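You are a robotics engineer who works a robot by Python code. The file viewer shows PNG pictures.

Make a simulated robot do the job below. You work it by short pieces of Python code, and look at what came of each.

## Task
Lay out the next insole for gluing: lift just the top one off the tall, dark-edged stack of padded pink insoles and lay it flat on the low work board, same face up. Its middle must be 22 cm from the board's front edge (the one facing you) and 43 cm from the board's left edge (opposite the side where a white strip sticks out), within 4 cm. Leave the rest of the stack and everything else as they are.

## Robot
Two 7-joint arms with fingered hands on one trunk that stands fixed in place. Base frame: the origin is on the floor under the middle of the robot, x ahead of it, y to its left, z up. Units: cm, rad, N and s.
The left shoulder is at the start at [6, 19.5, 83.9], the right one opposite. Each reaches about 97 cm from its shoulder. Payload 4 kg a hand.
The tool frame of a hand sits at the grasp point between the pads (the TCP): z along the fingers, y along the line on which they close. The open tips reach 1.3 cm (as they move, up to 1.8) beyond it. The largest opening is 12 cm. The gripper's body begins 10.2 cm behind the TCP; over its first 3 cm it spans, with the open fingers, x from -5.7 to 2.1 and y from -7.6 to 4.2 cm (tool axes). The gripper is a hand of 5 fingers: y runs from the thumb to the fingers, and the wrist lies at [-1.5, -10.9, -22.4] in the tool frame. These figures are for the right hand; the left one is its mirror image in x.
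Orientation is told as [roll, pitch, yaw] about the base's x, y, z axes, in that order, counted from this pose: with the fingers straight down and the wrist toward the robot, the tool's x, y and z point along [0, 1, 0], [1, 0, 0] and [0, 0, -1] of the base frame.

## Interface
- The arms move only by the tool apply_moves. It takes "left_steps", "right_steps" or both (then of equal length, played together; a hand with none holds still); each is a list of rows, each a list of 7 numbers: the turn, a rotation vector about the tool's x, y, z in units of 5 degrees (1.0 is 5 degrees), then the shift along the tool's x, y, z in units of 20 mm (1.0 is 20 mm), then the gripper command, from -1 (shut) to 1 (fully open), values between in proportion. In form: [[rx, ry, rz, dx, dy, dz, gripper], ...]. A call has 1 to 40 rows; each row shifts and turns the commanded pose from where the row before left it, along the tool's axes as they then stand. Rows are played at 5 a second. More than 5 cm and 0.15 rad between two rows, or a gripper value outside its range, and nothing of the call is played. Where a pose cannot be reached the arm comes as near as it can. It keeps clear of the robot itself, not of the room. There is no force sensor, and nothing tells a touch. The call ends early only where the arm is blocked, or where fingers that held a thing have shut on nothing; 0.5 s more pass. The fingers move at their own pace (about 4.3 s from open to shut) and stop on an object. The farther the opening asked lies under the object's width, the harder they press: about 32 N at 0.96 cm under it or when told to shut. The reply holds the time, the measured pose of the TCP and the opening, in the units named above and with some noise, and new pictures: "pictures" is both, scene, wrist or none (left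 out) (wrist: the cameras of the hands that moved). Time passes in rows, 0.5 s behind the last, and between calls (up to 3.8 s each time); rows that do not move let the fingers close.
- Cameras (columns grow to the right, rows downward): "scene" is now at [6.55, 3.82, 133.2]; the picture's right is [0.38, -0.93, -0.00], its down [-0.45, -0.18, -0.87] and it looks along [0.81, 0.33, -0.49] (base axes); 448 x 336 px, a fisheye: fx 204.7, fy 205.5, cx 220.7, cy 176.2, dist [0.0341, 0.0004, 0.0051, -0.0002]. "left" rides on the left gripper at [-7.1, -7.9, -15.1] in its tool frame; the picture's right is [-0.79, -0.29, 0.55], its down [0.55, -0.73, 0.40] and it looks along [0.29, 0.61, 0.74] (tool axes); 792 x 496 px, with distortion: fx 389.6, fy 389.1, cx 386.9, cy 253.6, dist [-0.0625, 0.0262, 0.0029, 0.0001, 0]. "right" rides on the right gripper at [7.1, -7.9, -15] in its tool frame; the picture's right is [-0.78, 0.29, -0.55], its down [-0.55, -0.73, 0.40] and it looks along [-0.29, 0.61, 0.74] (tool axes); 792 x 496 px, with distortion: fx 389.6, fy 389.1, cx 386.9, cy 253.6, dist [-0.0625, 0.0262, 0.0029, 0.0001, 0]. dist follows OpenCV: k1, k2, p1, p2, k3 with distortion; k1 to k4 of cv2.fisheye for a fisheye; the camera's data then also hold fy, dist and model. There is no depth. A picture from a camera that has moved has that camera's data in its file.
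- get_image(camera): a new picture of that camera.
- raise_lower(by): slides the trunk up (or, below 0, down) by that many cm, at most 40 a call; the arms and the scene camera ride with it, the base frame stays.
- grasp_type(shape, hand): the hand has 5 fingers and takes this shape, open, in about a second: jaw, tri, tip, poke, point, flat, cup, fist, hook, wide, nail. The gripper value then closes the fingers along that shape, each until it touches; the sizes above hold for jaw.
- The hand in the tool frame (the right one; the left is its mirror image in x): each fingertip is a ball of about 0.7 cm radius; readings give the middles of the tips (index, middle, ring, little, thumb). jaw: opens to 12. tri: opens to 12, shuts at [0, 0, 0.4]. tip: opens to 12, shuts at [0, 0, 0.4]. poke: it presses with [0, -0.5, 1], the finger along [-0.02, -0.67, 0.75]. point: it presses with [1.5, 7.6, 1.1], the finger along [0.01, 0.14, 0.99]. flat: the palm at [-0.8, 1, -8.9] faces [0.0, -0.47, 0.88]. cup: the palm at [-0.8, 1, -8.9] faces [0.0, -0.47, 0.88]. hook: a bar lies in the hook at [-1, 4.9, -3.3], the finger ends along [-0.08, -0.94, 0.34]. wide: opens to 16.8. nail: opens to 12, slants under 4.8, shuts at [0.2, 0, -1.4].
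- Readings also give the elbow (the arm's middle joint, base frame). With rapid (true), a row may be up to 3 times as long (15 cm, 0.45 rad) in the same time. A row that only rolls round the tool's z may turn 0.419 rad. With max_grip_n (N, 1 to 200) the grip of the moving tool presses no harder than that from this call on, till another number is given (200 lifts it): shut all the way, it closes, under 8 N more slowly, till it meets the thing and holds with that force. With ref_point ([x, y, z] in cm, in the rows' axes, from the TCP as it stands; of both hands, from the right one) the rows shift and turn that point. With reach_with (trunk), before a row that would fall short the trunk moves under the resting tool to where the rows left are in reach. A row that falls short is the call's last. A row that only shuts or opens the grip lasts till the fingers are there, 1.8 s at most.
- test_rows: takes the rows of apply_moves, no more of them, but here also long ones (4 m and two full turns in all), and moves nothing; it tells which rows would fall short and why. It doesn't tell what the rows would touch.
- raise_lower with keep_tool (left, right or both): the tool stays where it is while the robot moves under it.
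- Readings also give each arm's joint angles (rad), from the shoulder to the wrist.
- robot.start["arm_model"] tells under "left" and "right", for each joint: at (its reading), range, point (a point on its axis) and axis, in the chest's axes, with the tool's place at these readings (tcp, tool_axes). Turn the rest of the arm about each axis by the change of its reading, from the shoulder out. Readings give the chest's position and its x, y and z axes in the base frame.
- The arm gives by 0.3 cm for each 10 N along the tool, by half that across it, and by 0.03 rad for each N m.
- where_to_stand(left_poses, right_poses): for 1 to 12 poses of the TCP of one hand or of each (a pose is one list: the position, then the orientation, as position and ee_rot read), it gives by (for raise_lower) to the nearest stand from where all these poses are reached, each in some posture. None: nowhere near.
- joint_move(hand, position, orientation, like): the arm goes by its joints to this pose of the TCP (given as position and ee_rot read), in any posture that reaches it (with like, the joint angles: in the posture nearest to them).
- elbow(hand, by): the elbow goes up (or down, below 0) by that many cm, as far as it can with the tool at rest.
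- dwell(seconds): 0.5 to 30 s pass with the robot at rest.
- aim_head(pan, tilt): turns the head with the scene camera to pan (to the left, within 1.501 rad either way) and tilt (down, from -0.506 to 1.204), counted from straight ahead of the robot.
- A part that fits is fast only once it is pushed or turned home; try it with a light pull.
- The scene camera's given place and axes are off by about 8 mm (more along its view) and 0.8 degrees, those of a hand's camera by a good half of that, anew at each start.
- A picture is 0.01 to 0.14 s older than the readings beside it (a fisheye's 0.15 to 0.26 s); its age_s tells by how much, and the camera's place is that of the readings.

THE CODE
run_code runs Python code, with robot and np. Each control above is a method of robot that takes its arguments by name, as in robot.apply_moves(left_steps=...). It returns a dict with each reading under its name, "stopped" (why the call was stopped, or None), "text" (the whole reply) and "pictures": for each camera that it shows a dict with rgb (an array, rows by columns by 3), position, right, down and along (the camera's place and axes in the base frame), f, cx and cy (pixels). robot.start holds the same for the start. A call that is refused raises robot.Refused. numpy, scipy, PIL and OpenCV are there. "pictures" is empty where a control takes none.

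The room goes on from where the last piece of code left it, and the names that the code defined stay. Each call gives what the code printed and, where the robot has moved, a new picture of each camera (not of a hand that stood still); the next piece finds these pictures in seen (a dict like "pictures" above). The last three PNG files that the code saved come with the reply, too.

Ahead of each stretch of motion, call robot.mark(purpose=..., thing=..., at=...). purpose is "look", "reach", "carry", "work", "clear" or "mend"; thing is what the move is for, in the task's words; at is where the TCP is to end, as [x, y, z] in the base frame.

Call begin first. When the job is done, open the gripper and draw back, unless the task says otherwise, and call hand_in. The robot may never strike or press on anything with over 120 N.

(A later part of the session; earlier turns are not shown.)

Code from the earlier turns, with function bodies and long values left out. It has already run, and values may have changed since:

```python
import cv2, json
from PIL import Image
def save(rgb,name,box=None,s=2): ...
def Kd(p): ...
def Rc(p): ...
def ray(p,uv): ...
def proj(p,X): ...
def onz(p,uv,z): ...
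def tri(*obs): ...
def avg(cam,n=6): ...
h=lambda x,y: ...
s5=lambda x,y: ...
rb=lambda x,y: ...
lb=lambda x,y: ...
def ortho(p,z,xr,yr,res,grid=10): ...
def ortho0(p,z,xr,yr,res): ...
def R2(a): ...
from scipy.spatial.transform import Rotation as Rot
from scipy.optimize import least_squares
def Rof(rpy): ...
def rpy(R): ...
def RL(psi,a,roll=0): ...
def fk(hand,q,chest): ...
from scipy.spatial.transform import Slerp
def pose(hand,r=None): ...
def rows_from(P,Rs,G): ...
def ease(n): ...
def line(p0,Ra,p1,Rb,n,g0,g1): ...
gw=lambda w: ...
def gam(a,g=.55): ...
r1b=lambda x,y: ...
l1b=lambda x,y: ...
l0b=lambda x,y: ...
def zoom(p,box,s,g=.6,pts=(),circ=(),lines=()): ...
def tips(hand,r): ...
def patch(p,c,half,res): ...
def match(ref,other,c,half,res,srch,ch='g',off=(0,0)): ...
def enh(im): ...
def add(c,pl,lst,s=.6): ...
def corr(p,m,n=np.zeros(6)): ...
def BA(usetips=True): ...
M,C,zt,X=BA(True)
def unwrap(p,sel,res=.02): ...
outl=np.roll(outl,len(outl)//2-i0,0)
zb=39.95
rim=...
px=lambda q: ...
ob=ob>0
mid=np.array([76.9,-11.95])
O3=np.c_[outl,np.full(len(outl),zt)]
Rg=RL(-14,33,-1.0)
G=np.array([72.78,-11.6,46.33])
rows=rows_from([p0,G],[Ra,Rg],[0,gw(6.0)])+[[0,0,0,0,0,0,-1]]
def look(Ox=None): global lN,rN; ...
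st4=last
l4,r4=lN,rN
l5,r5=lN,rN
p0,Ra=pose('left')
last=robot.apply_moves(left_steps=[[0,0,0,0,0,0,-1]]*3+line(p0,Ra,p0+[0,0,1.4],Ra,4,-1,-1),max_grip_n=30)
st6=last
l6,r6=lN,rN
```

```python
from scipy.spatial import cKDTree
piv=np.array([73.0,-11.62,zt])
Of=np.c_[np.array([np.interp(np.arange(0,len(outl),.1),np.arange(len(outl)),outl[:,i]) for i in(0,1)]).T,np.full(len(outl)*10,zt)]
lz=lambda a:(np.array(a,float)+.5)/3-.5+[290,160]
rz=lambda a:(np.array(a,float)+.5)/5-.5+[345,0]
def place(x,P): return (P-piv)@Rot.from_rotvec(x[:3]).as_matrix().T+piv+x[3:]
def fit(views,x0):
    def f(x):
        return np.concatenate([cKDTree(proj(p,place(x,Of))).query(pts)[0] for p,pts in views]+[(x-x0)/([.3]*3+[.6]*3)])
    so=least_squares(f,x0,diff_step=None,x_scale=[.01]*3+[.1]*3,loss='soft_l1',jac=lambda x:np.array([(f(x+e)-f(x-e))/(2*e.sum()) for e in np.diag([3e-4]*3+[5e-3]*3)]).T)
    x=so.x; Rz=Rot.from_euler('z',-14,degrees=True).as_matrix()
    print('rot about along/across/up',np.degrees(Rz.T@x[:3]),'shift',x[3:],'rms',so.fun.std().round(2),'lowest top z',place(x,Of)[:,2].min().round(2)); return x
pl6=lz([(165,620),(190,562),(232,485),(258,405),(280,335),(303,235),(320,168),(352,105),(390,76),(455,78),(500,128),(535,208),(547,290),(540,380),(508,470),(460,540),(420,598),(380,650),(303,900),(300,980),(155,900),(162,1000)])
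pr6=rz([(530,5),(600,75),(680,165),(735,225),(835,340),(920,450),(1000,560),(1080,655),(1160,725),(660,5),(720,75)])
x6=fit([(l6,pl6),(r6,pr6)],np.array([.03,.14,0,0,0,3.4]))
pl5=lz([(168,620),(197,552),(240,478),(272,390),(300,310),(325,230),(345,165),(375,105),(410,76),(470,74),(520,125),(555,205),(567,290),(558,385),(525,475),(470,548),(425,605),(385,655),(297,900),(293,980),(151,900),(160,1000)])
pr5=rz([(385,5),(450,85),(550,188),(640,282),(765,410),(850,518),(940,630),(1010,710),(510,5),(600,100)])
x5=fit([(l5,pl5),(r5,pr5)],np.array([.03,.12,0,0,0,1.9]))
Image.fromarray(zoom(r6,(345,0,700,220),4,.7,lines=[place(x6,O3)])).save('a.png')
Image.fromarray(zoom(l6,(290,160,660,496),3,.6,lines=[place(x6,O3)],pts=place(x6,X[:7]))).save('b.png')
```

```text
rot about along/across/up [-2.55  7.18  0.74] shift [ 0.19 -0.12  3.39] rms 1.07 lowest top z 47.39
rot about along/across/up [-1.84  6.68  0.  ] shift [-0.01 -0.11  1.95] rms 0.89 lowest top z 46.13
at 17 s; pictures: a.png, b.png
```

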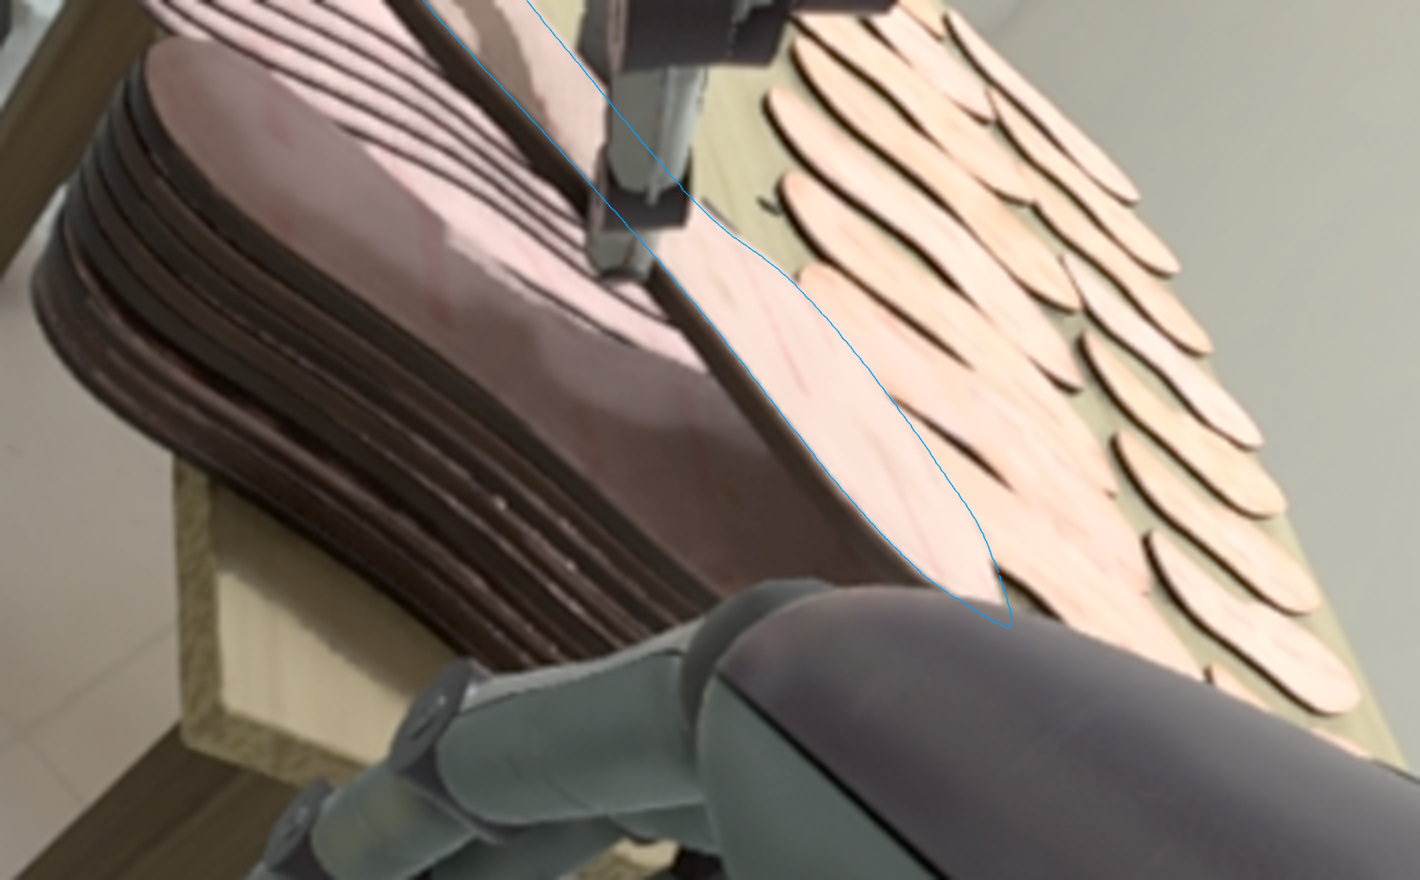

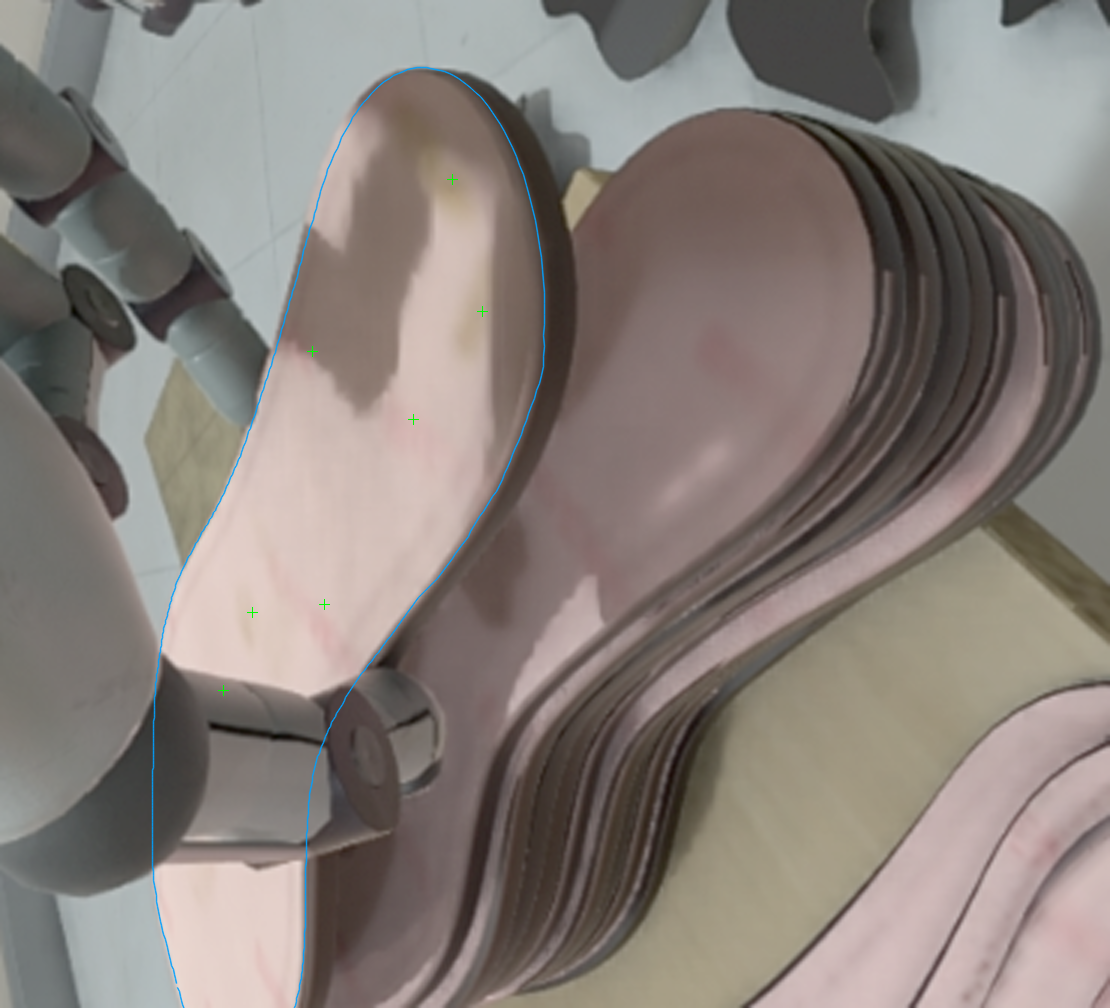

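```python
p6,R6=pose('left',st6); pivT=R6.T@(piv+np.array([.08,-.11,3.39])-p6); print('pivot in tool',pivT)
YAW,MID=36,np.array([93.1,27.6])
pivF=np.r_[R2(YAW)@(piv[:2]-mid)+MID,zb+.6]
Rp=RL(-14+YAW-.4,33,1.0); Pp=pivF-Rp@pivT; print('final TCP',Pp)
H=Pp+[0,0,5.5]
n=20; s=ease(n)[:,None]
c1=p6+[2,4,7.5]; c2=H+[-.5,-2,11]
P=(1-s)**3*p6+3*s*(1-s)**2*c1+3*s*s*(1-s)*c2+s**3*H
u=np.clip((P[:,1]-p6[1])/(H[1]-p6[1]),0,1)
Rs=Slerp([0,1],Rot.from_matrix([R6,Rp]))(.5*u+.5*s[:,0]).as_matrix()
print(np.c_[P,np.r_[0,np.linalg.norm(np.diff(P,axis=0),axis=1)]][::2])
n=26; s=ease(n)[:,None]
P=(1-s)**3*p6+3*s*(1-s)**2*c1+3*s*s*(1-s)*c2+s**3*H; u=np.clip((P[:,1]-p6[1])/(H[1]-p6[1]),0,1)
Rs=Slerp([0,1],Rot.from_matrix([R6,Rp]))(.5*u+.5*s[:,0]).as_matrix()
rows=rows_from(P,Rs,[-1]*(n+1)); t=robot.test_rows(left_steps=rows)['text']; print(t)
if t.startswith('every row'):
    robot.mark(purpose="carry",thing="top insole",at=[float(v) for v in Pp])
    last=robot.apply_moves(left_steps=rows); print(last['text']); st7=last
    l7,r7,sc7=corr(avg('left'),M[0]),corr(avg('right'),M[1]),avg('scene')
```

```text
pivot in tool [ 0.12 -0.05  0.53]
final TCP [89.41 25.38 40.92]
[[ 72.69 -11.68  49.87   0.  ]
 [ 72.89 -11.28  50.48   0.57]
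 [ 73.68  -9.62  51.96   1.41]
 [ 75.43  -5.87  53.65   2.53]
 [ 78.21   0.15  54.86   3.63]
 [ 81.61   7.6   55.08   4.19]
 [ 84.91  14.91  54.09   3.93]
 [ 87.43  20.58  52.04   3.01]
 [ 88.84  23.87  49.5    1.95]
 [ 89.34  25.14  47.32   1.09]
 [ 89.41  25.38  46.42   0.24]]
every row is in reach
left fingertips at the last pose, as now bent (base frame): [[90.9, 22.9, 45.9], [86.5, 24.6, 52.5], [87.2, 25.0, 54.0], [87.9, 25.4, 55.3], [88.4, 28.4, 45.9]]
t: 22.6
left_position: [89.32, 25.33, 46.18]
left_ee_rot: [0.573, 0.013, -1.197]
left_width: 4.08
left_shape: tip
left_fingertips: [[0.11, 2.92, 0.43], [0.9, -0.37, -6.96], [2.36, -0.56, -7.75], [3.78, -0.71, -8.39], [0.09, -3.11, 0.43]]
left_joint angles: [-0.087, 1.225, -0.805, 0.855, -1.754, -0.843, 0.801]
left_elbow: [40.29, 22.54, 73.17]
right_position: [64.75, -34.8, 45.03]
right_ee_rot: [-0.001, 0.0, 1.182]
right_width: 12.01
right_shape: jaw
right_fingertips: [[0.6, 6.66, 0.54], [-1.1, 6.8, 0.53], [-2.87, 6.84, -0.04], [-4.3, 6.91, -1.79], [0.0, -6.68, 0.13]]
right_joint angles: [0.737, 0.792, 0.749, 1.319, -0.25, 1.004, -1.319]
right_elbow: [27.88, -42.68, 80.1]
left joints allow a turn about the tool's z of: [0.175, -2.618]
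trunk travel left (down, up): [-6.1, 52.9]
chest position: [0.27, 0.02, 63.99]
chest axes: [[1.0, 0.0, -0.003], [0.0, 1.0, 0.0005], [0.003, -0.0005, 1.0]]
head pan, tilt: [0.384, 0.508]
at 23 s; pictures: scene, left
```

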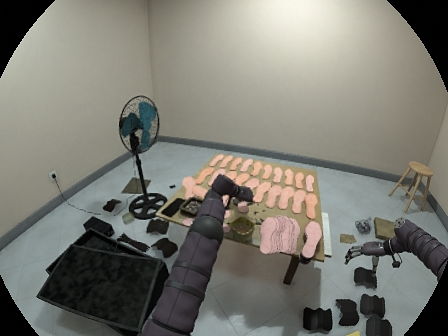

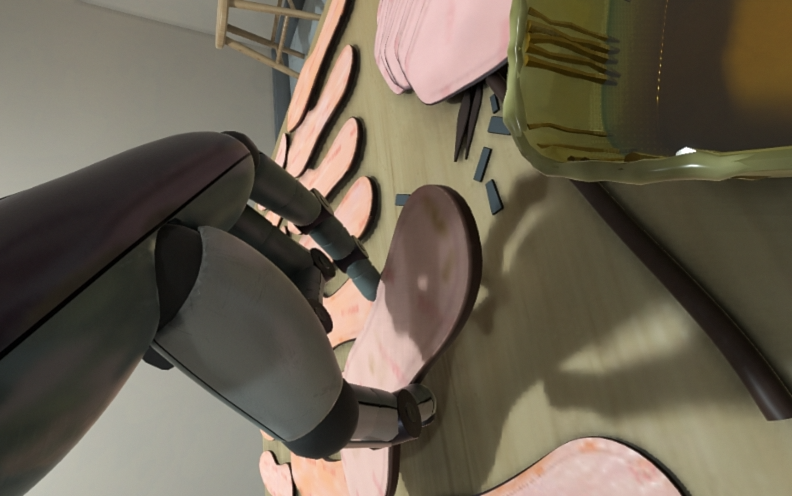

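```python
OF=(outl-mid)@R2(YAW).T+MID
def planview(p,z=zb+.15,o=None):
    v=ortho0(p,z,(66,114),(8,50),.045).copy()
    cs=cv2.findContours(ob.astype(np.uint8),cv2.RETR_LIST,cv2.CHAIN_APPROX_NONE)[0]
    cv2.drawContours(v,cs,-1,(0,255,0),1); cv2.polylines(v,[px(OF if o is None else o)],True,(0,0,255),1); return v
Image.fromarray(planview(l7)).save('a.png')
p7,R7=pose('left',st7)
Oh=(place(x6,O3)-p6)@R6@R7.T+p7
rim3=np.c_[np.r_[rim,rim[:1]],np.full(len(rim)+1,46.7)]
Image.fromarray(zoom(l7,(250,0,792,496),2,.7,lines=[Oh,rim3])).save('b.png')
Image.fromarray(zoom(r7,(440,0,640,120),6,.9,lines=[Oh])).save('c.png')
print('cam now',l7['position'],'final',l7['position']+Pp-p7)
print(onz(l7,[(510,130),(522,158),(548,176),(620,184),(700,181),(790,177)],46.75))
print('diff in-hand',np.abs(l7['rgb'][440:496,330:410].astype(int)-l6['rgb'][440:496,330:410]).mean())
for r_ in(470,490): print([ (lambda a:(a.min(),a.max()))(np.nonzero(l['rgb'][r_,345:410,0]>150)[0]) for l in(l6,l7)])
```

```text
Traceback (most recent call last):
  File "code25", line 11, in <module>
    Image.fromarray(zoom(l7,(250,0,792,496),2,.7,lines=[Oh,rim3])).save('b.png')
                    ~~~~^^^^^^^^^^^^^^^^^^^^^^^^^^^^^^^^^^^^^^^^^
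  File "code12", line 12, in zoom
    for L in lines: cv2.polylines(im,[T(proj(p,L)).round().astype(np.int32)],False,(0,160,255),1,cv2.LINE_AA)
                                        ~~~~^^^^^
  File "code2", line 11, in proj
    K,D=Kd(p); X=(np.array(X,float).reshape(-1,3)-p['position'])@Rc(p)
                  ~~~~~~~~~~~~~~~~~~~~~~~~~^^^^^^
ValueError: cannot reshape array of size 52 into shape (3)
at 23 s; pictures: a.png
```

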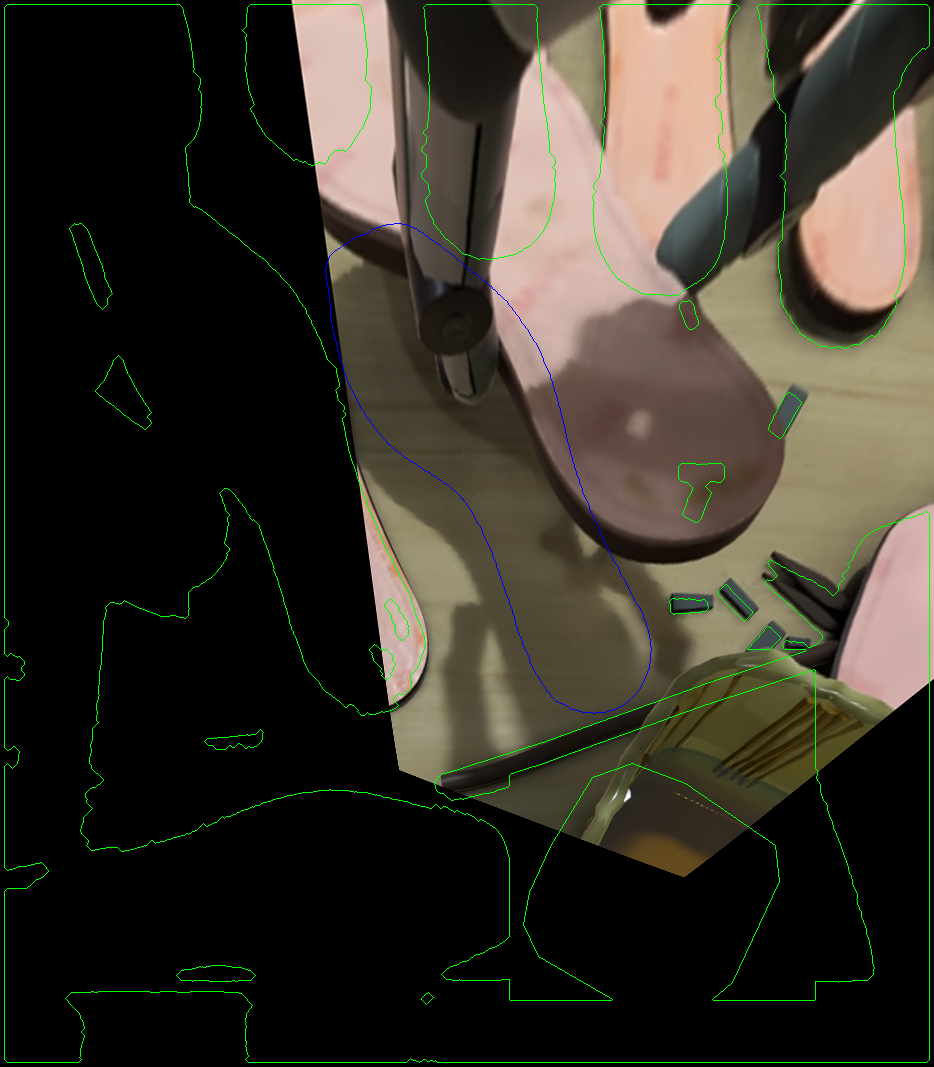

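```python
Image.fromarray(zoom(l7,(250,0,792,496),2,.7,lines=[Oh],pts=rim[[0,9,10,11]])).save('b.png')
Image.fromarray(zoom(r7,(440,0,640,120),6,.9,lines=[Oh])).save('c.png')
print('cam now',l7['position'],'final',l7['position']+Pp-p7)
print(onz(l7,[(510,130),(522,158),(548,176),(620,184),(700,181),(790,177)],46.75))
for r_ in(470,490): print([ (lambda a:(int(a.min()),int(a.max())))(np.nonzero(l['rgb'][r_,345:410,0]>150)[0]) for l in(l6,l7)])
print('scrap',tri((l7,(493.5,196)),(C['l0'],h(1039,392)),(C['r1'],r1b(616,390))),tri((l7,(482,163.5)),(C['l0'],h(1065,373)),(C['r1'],r1b(620,424))))
# refine the in-hand pose with the printed marks
def held_view(p,x):
    xs=np.arange(91,62,-.04); ys=np.arange(-6,-18,-.04); A,B=np.meshgrid(xs,ys,indexing='ij')
    uv=proj(p,place(x,np.c_[A.ravel(),B.ravel(),np.full(A.size,zt)])).astype(np.float32).reshape(*A.shape,2)
    v=cv2.remap(gam(p['rgb'],.8),uv[...,0],uv[...,1],cv2.INTER_CUBIC).copy()
    cv2.polylines(v,[np.c_[(-6-outl[:,1])/.04,(91-outl[:,0])/.04].astype(np.int32)],True,(0,0,255),1)
    for q in X[:7]: cv2.drawMarker(v,(int((-6-q[1])/.04),int((91-q[0])/.04)),(0,255,0),0,8,1)
    return v
Rm=R7@R6.T@Rot.from_rotvec(x6[:3]).as_matrix(); x7=np.r_[Rot.from_matrix(Rm).as_rotvec(),R7@R6.T@(piv+x6[3:]-p6)+p7-piv]
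Image.fromarray(np.hstack([held_view(C['r0'],np.zeros(6)),held_view(l4,np.zeros(6)),held_view(l6,x6),held_view(r6,x6),held_view(l7,x7)])).save('a.png')
```

```text
cam now [73.6  27.7  54.82] final [73.69 27.75 49.56]
[[79.65 21.42 46.75]
 [79.55 22.41 46.75]
 [78.98 23.31 46.75]
 [77.42 24.42 46.75]
 [76.12 25.09 46.75]
 [75.08 25.62 46.75]]
[(0, 45), (0, 42)]
[(3, 44), (0, 56)]
scrap (array([86.71, 19.01, 40.22]), [0.05, 0.05, 0.02]) (array([86.87, 16.87, 40.18]), [0.08, 0.06, 0.04])
at 23 s; pictures: b.png, c.png, a.png
```

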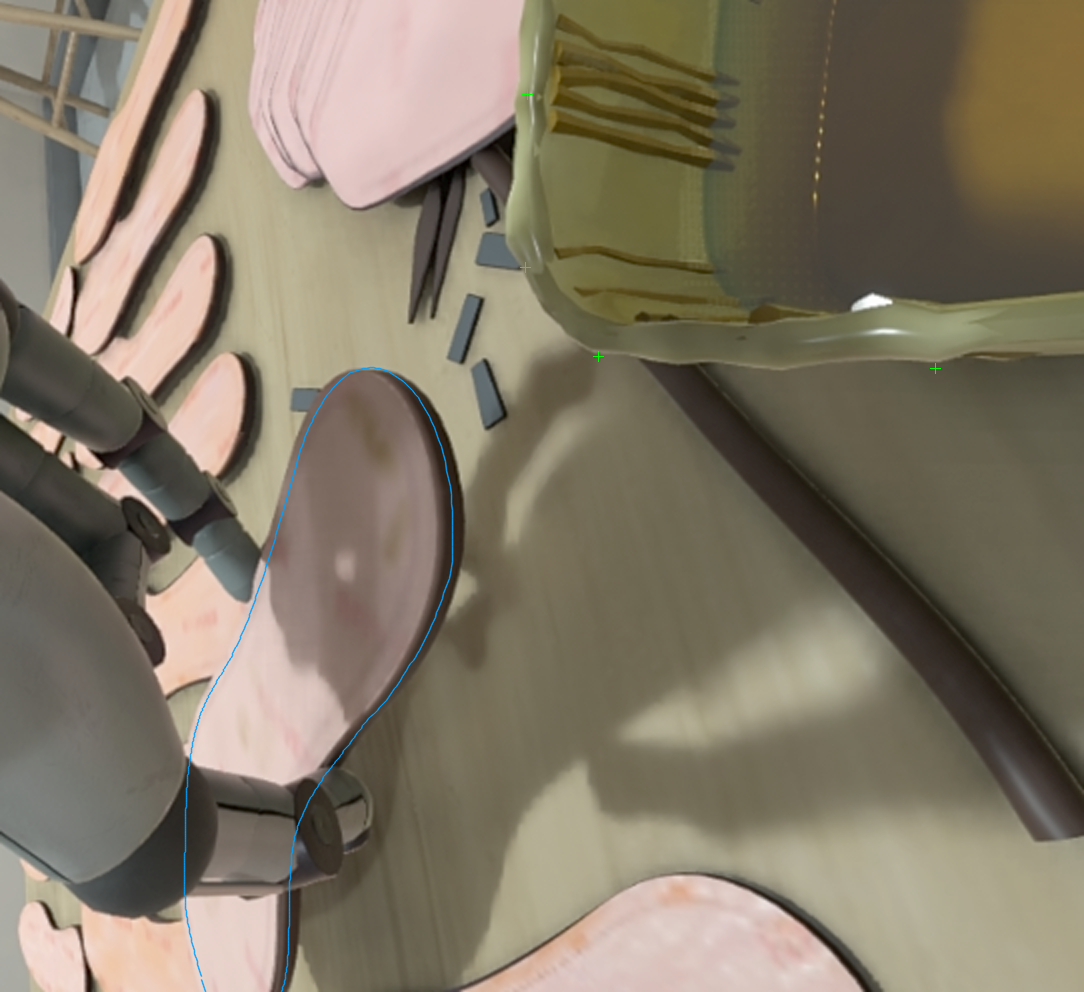

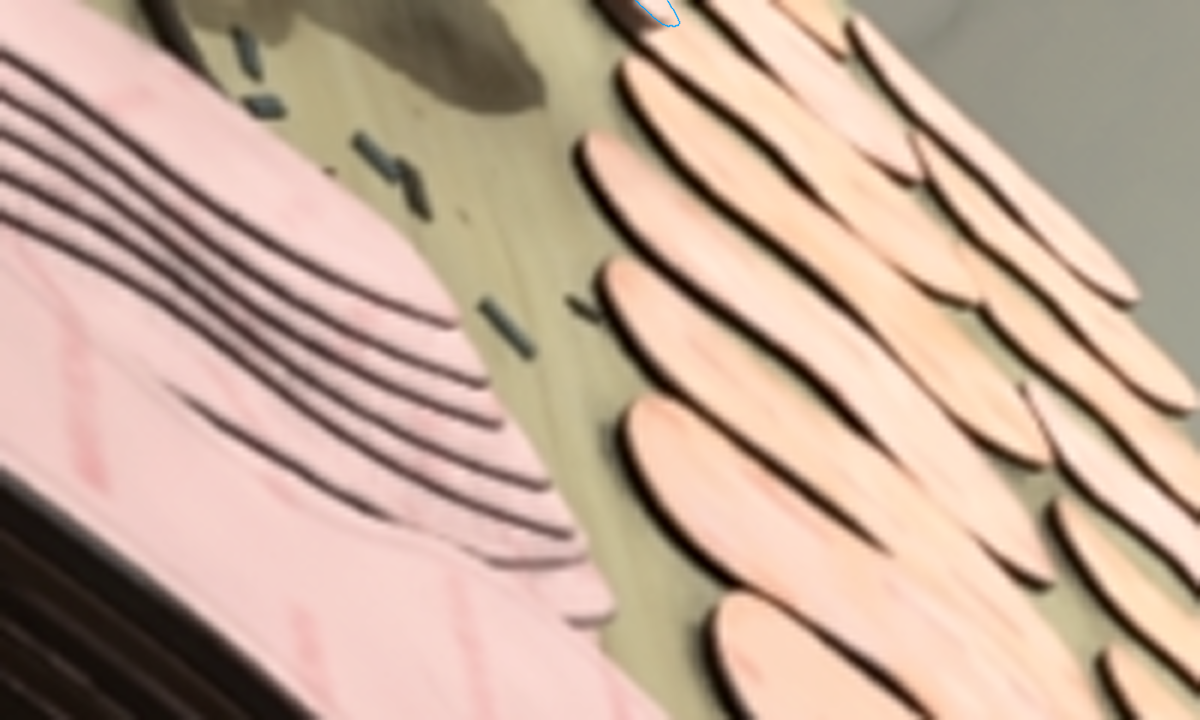

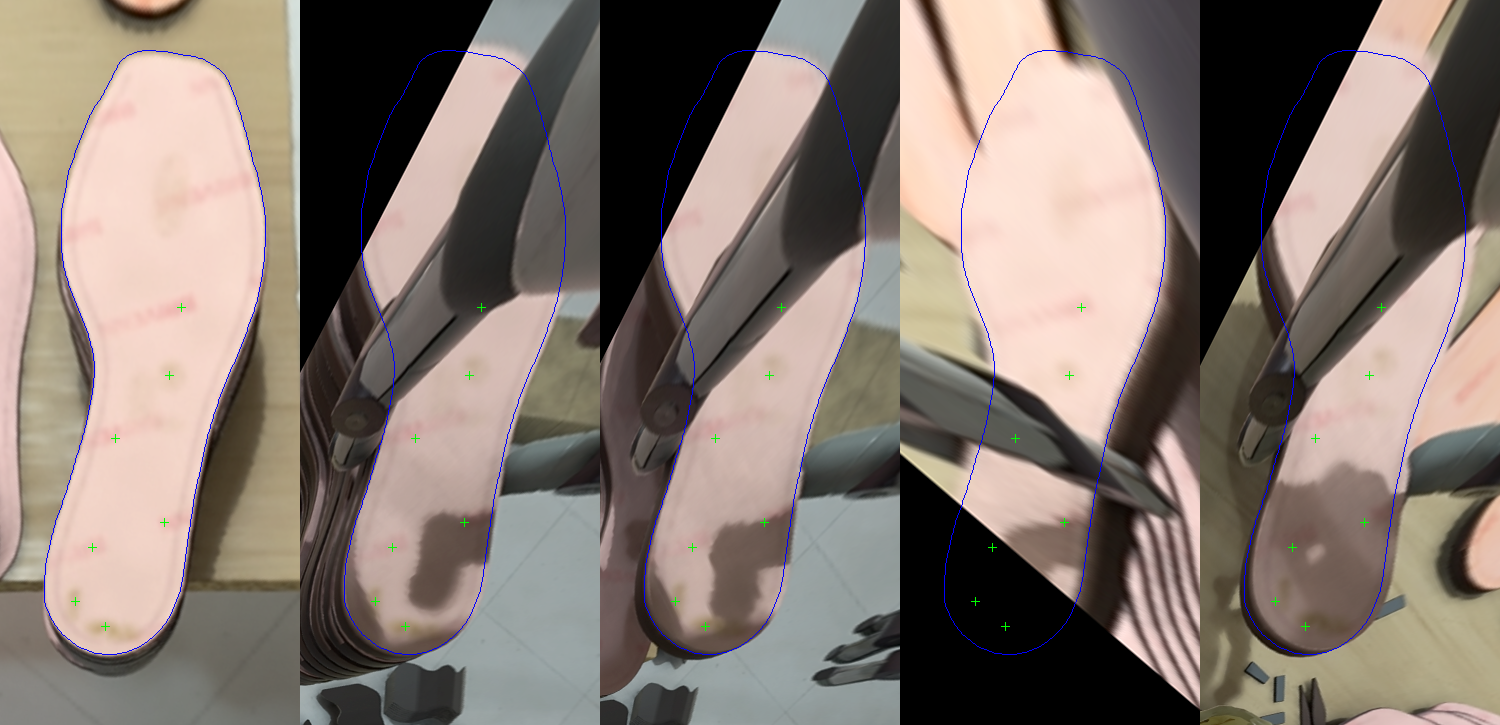

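```python
rows=line(p7,R7,p7+[.12,.03,-5.15],R7,10,-1,-1); t=robot.test_rows(left_steps=rows)['text']; print(t)
if t.startswith('every row'):
    robot.mark(purpose="carry",thing="top insole",at=[89.45,25.4,41.1])
    last=robot.apply_moves(left_steps=rows); print(last['text']); st8=last
    l8,r8=corr(avg('left'),M[0]),corr(avg('right'),M[1])
    OF3=np.c_[OF,np.full(len(OF),40.65)]
    Image.fromarray(zoom(l8,(250,100,650,496),3,.7,lines=[OF3])).save('a.png')
    Image.fromarray(zoom(r8,(440,0,640,120),6,.9,lines=[OF3])).save('b.png')
```

```text
every row is in reach
left fingertips at the last pose, as now bent (base frame): [[90.9, 22.9, 40.7], [86.6, 24.6, 47.4], [87.3, 25.1, 48.9], [88.0, 25.4, 50.1], [88.6, 28.5, 40.8]]
t: 24.7
left_position: [89.57, 25.45, 41.07]
left_ee_rot: [0.574, 0.012, -1.197]
left_width: 4.08
left_shape: tip
left_fingertips: [[0.11, 2.92, 0.43], [0.9, -0.37, -6.96], [2.36, -0.56, -7.75], [3.78, -0.71, -8.39], [0.26, -3.16, 0.36]]
left_joint angles: [-0.051, 1.292, -0.763, 0.848, -1.703, -0.796, 0.721]
left_elbow: [40.43, 22.8, 70.55]
right_position: [64.74, -34.79, 45.05]
right_ee_rot: [-0.001, 0.0, 1.182]
right_width: 12.01
right_shape: jaw
right_fingertips: [[0.6, 6.66, 0.54], [-1.1, 6.8, 0.53], [-2.87, 6.84, -0.04], [-4.3, 6.91, -1.79], [0.0, -6.68, 0.13]]
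right_joint angles: [0.737, 0.792, 0.749, 1.319, -0.25, 1.004, -1.319]
right_elbow: [27.88, -42.68, 80.1]
left joints allow a turn about the tool's z of: [0.175, -2.443]
trunk travel left (down, up): [-6.1, 52.9]
chest position: [0.27, 0.01, 63.99]
chest axes: [[1.0, 0.0, -0.0029], [0.0, 1.0, 0.0006], [0.0029, -0.0006, 1.0]]
head pan, tilt: [0.384, 0.508]
at 25 s; pictures: scene, left, a.png, b.png
```

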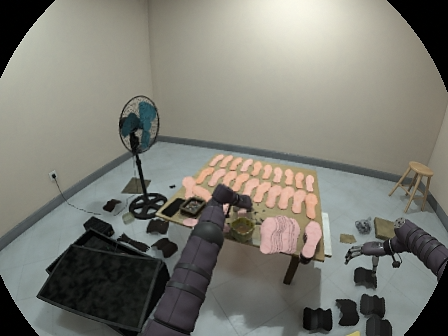

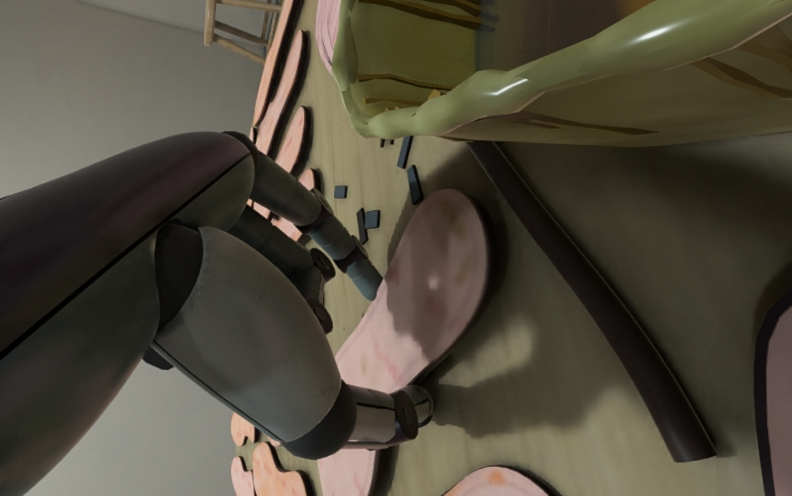

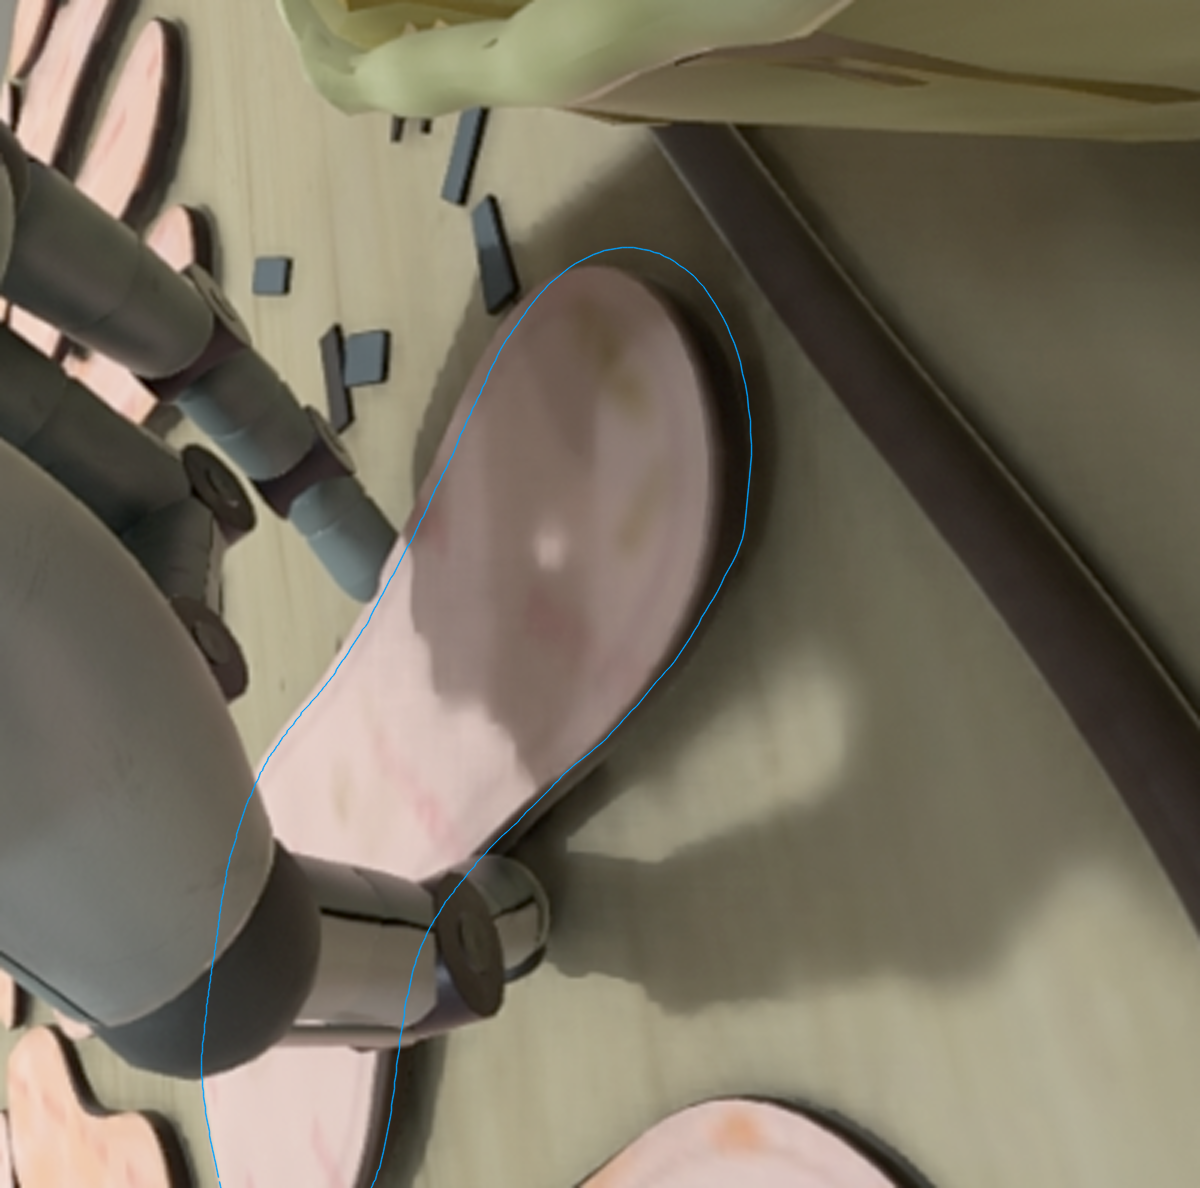

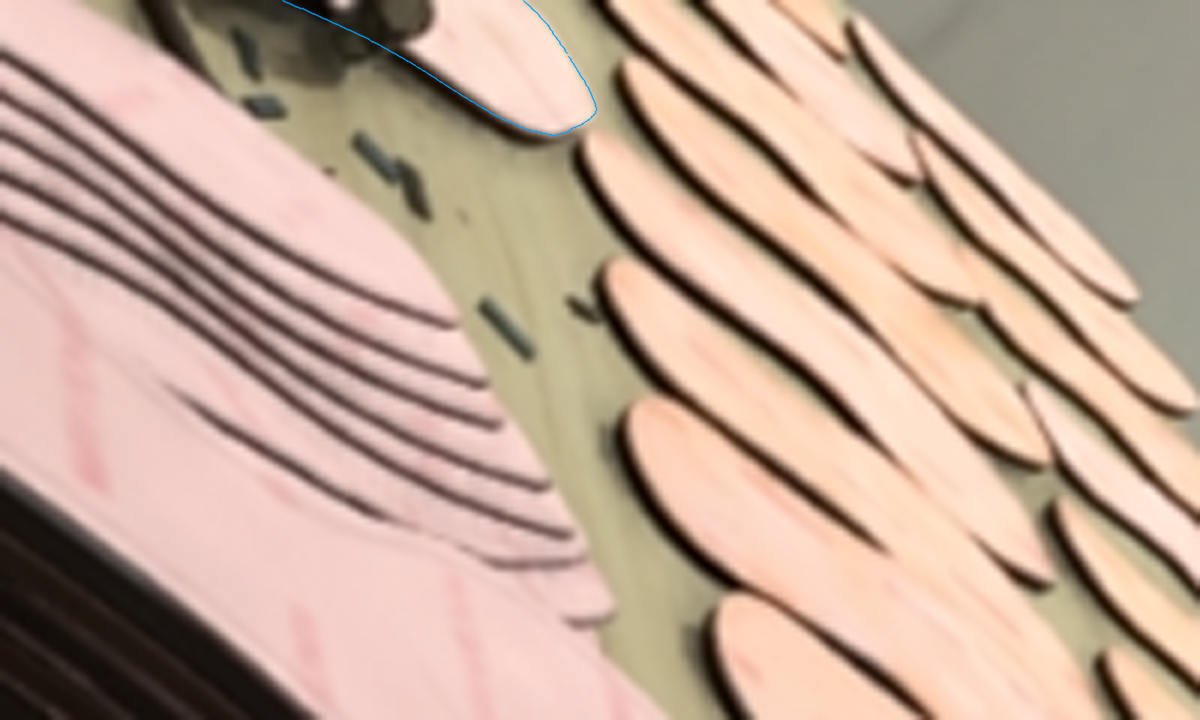

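```python
robot.mark(purpose="clear",thing="top insole",at=[76,33,60])
last=robot.apply_moves(left_steps=[[0,0,0,0,0,0,gw(6.8)]]); print(last['text']); st9=last
l9,r9=corr(avg('left'),M[0]),corr(avg('right'),M[1])
Image.fromarray(zoom(l9,(250,100,650,496),3,.7,lines=[OF3])).save('a.png')
Image.fromarray(zoom(r9,(440,0,640,120),6,.9,lines=[OF3])).save('b.png')
```

```text
t: 26.1
left_position: [89.6, 25.39, 41.22]
left_ee_rot: [0.577, 0.005, -1.194]
left_width: 7.44
left_shape: tip
left_fingertips: [[-0.02, 4.62, 0.39], [0.84, -0.68, -5.6], [2.42, -0.99, -6.65], [3.7, -0.97, -7.42], [-0.04, -4.22, 0.38]]
left_joint angles: [-0.049, 1.29, -0.759, 0.85, -1.698, -0.794, 0.717]
left_elbow: [40.43, 22.8, 70.55]
right_position: [64.74, -34.8, 45.04]
right_ee_rot: [-0.001, 0.0, 1.182]
right_width: 12.01
right_shape: jaw
right_fingertips: [[0.6, 6.66, 0.54], [-1.1, 6.8, 0.53], [-2.87, 6.84, -0.04], [-4.3, 6.91, -1.79], [0.0, -6.68, 0.13]]
right_joint angles: [0.737, 0.792, 0.749, 1.318, -0.25, 1.004, -1.319]
right_elbow: [27.88, -42.68, 80.1]
left joints allow a turn about the tool's z of: [0.175, -2.443]
trunk travel left (down, up): [-6.1, 52.9]
chest position: [0.24, 0.01, 64.0]
chest axes: [[1.0, 0.0, -0.0025], [0.0, 1.0, 0.0006], [0.0025, -0.0006, 1.0]]
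head pan, tilt: [0.384, 0.508]
at 26 s; pictures: scene, left, a.png, b.png
```

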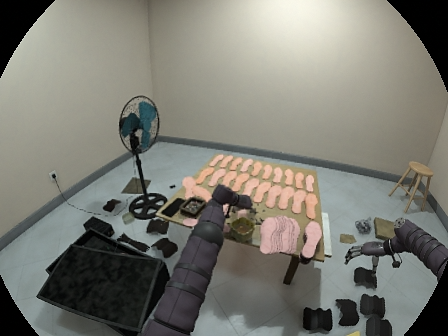

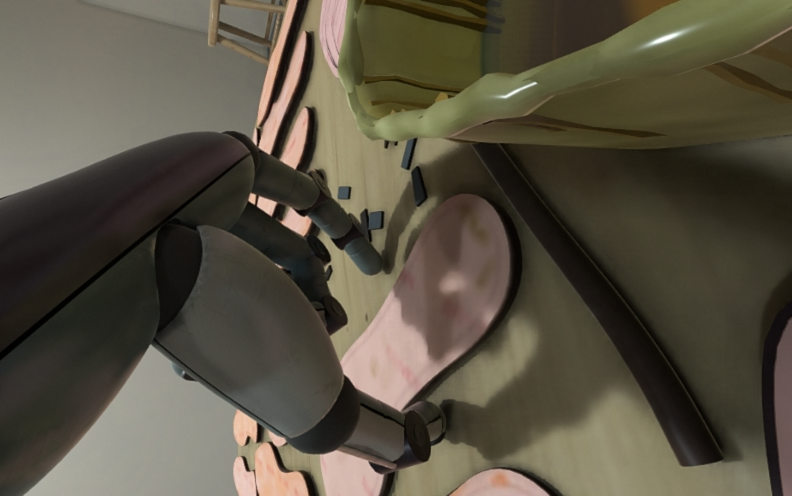

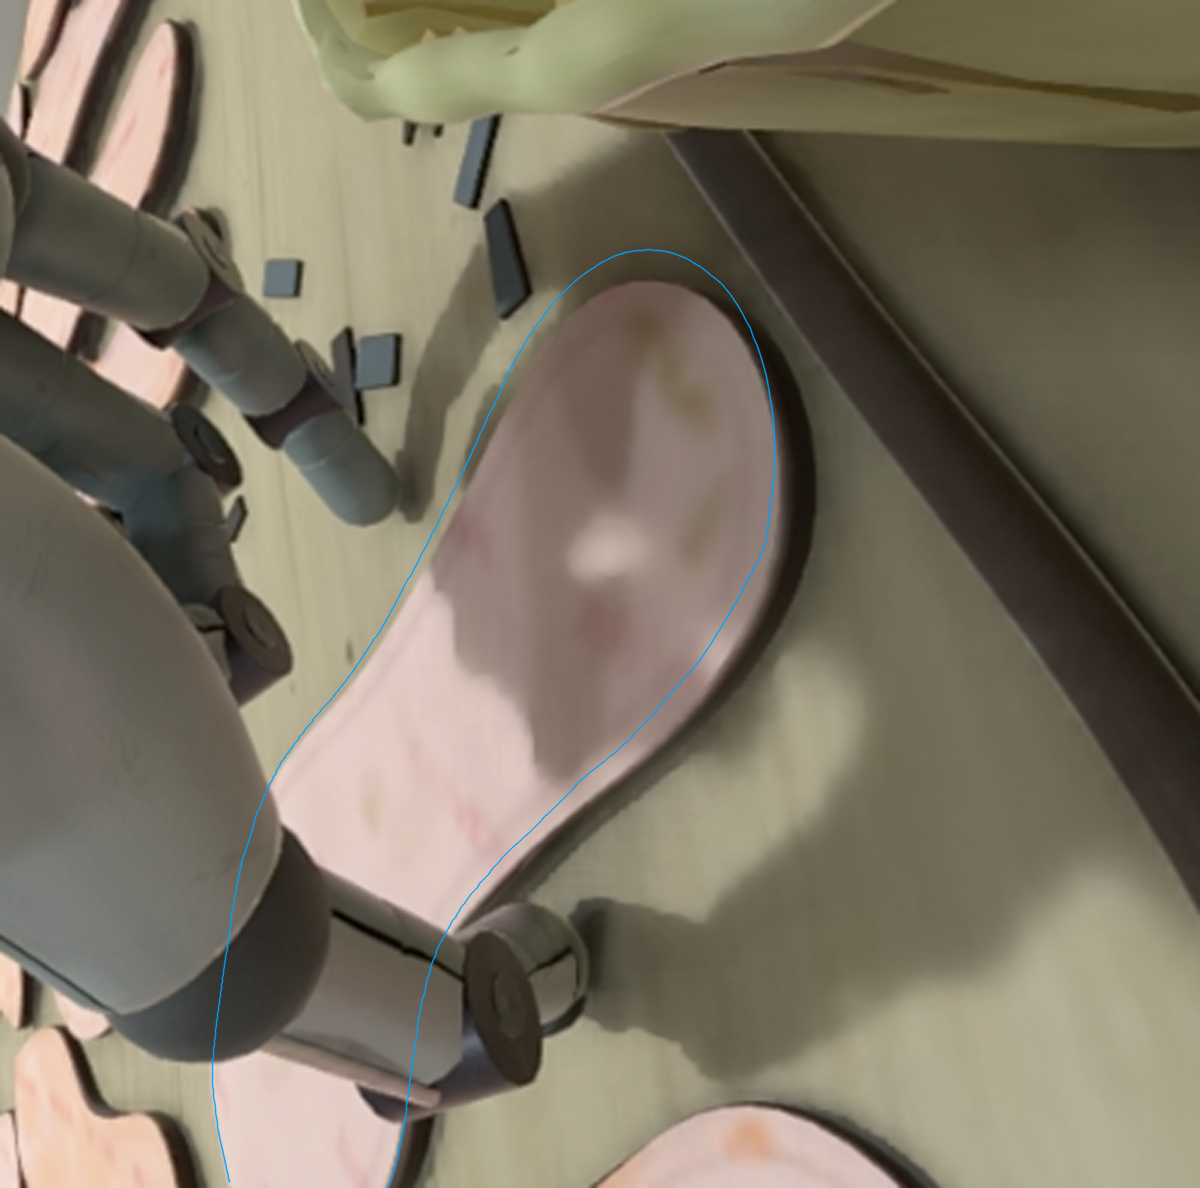

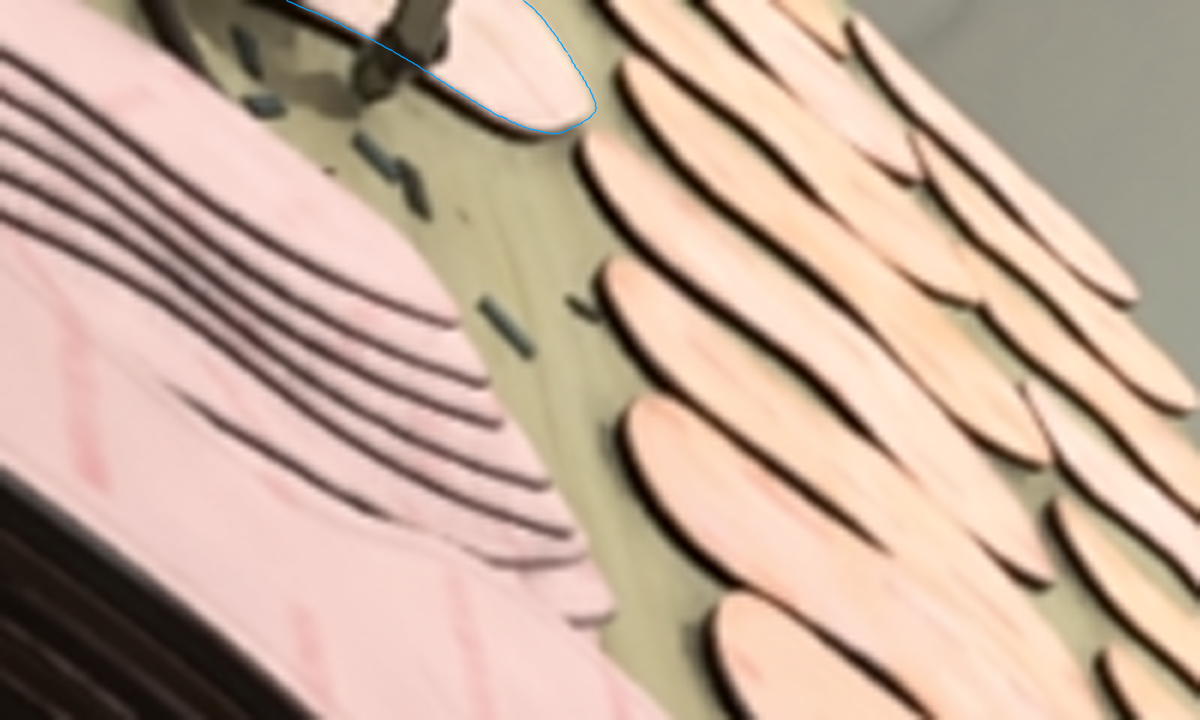

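```python
p9,R9=pose('left',st9)
def cam_at(p,R):
    q=dict(l9); D=R@R9.T; q['position']=p+D@(l9['position']-p9); q['right'],q['down'],q['along']=(D@Rc(l9)).T; return q
pick=None
for psi in(22,30,38,46,54):
    Pe,Re=np.array([78,35,59.]),RL(psi,30); uv=proj(cam_at(Pe,Re),OF3); print(psi,uv.min(0),uv.max(0))
    if pick is None and uv[:,0].min()>465 and uv[:,1].max()<440: pick=(Pe,Re)
Pe,Re=pick; n=13; s=ease(n)[:,None]; c1=p9+[-.5,0,13]
P=(1-s)**2*p9+2*s*(1-s)*c1+s*s*Pe; Rs=Slerp([0,1],Rot.from_matrix([R9,Re]))(s[:,0]**2).as_matrix()
Gs=gw(7.2)+(1-gw(7.2))*np.clip((np.arange(n+1)-3)/7,0,1)
rows=rows_from(P,Rs,Gs); t=robot.test_rows(left_steps=rows)['text']; print(t)
if t.startswith('every row'):
    robot.mark(purpose="clear",thing="top insole",at=[78,35,59])
    last=robot.apply_moves(left_steps=rows); print(last['left_position'],last['left_width'],last['stopped'])
    lA,rA,scA=corr(avg('left'),M[0]),corr(avg('right'),M[1]),avg('scene',10)
    Image.fromarray(planview(lA,40.3)).save('a.png')
    Image.fromarray(zoom(rA,(340,0,640,180),4,.6,lines=[O3-[0,0,.6]])).save('b.png')
    Image.fromarray(ortho(scA,40.4,(55,175),(-30,90),.11)).save('c.png')
```

```text
22 [411.   186.31] [532.82 368.15]
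30 [410.09 169.7 ] [545.93 339.69]
38 [411.28 153.82] [561.59 311.94]
46 [414.42 138.91] [580.07 285.1 ]
54 [419.58 125.18] [601.47 259.8 ]
Traceback (most recent call last):
  File "code29", line 9, in <module>
    Pe,Re=pick; n=13; s=ease(n)[:,None]; c1=p9+[-.5,0,13]
    ^^^^^
TypeError: cannot unpack non-iterable NoneType object
at 26 s; pictures: none, as the robot has not moved
```

```python
Pe,Re=np.array([78,35,64.]),RL(32,32); uv=proj(cam_at(Pe,Re),OF3); print(uv.min(0),uv.max(0))
n=14; s=ease(n)[:,None]; c1=p9+[-.5,0,14]
P=(1-s)**2*p9+2*s*(1-s)*c1+s*s*Pe; Rs=Slerp([0,1],Rot.from_matrix([R9,Re]))(s[:,0]**2).as_matrix()
Gs=gw(7.2)+(1-gw(7.2))*np.clip((np.arange(n+1)-3)/8,0,1)
rows=rows_from(P,Rs,Gs); t=robot.test_rows(left_steps=rows)['text']; print(t)
if t.startswith('every row'):
    robot.mark(purpose="clear",thing="top insole",at=[78,35,64])
    last=robot.apply_moves(left_steps=rows); print(last['left_position'],last['left_width'],last['stopped'])
    lA,rA,scA=corr(avg('left'),M[0]),corr(avg('right'),M[1]),avg('scene',10)
    Image.fromarray(planview(lA,40.45)).save('a.png')
    Image.fromarray(zoom(rA,(340,0,640,180),4,.6,lines=[O3-[0,0,.6]])).save('b.png')
    Image.fromarray(zoom(lA,(400,140,680,400),4,.8)).save('c.png')
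```

```text
[448.68 168.62] [590.57 327.64]
every row is in reach
left fingertips at the last pose, as now bent (base frame): [[80.5, 31.3, 63.6], [75.8, 34.2, 69.3], [76.2, 34.8, 70.9], [76.9, 35.2, 72.2], [76.2, 38.2, 63.6]]
[77.99, 34.95, 63.92] 11.91 None
at 30 s; pictures: scene, left, a.png, b.png, c.png
```

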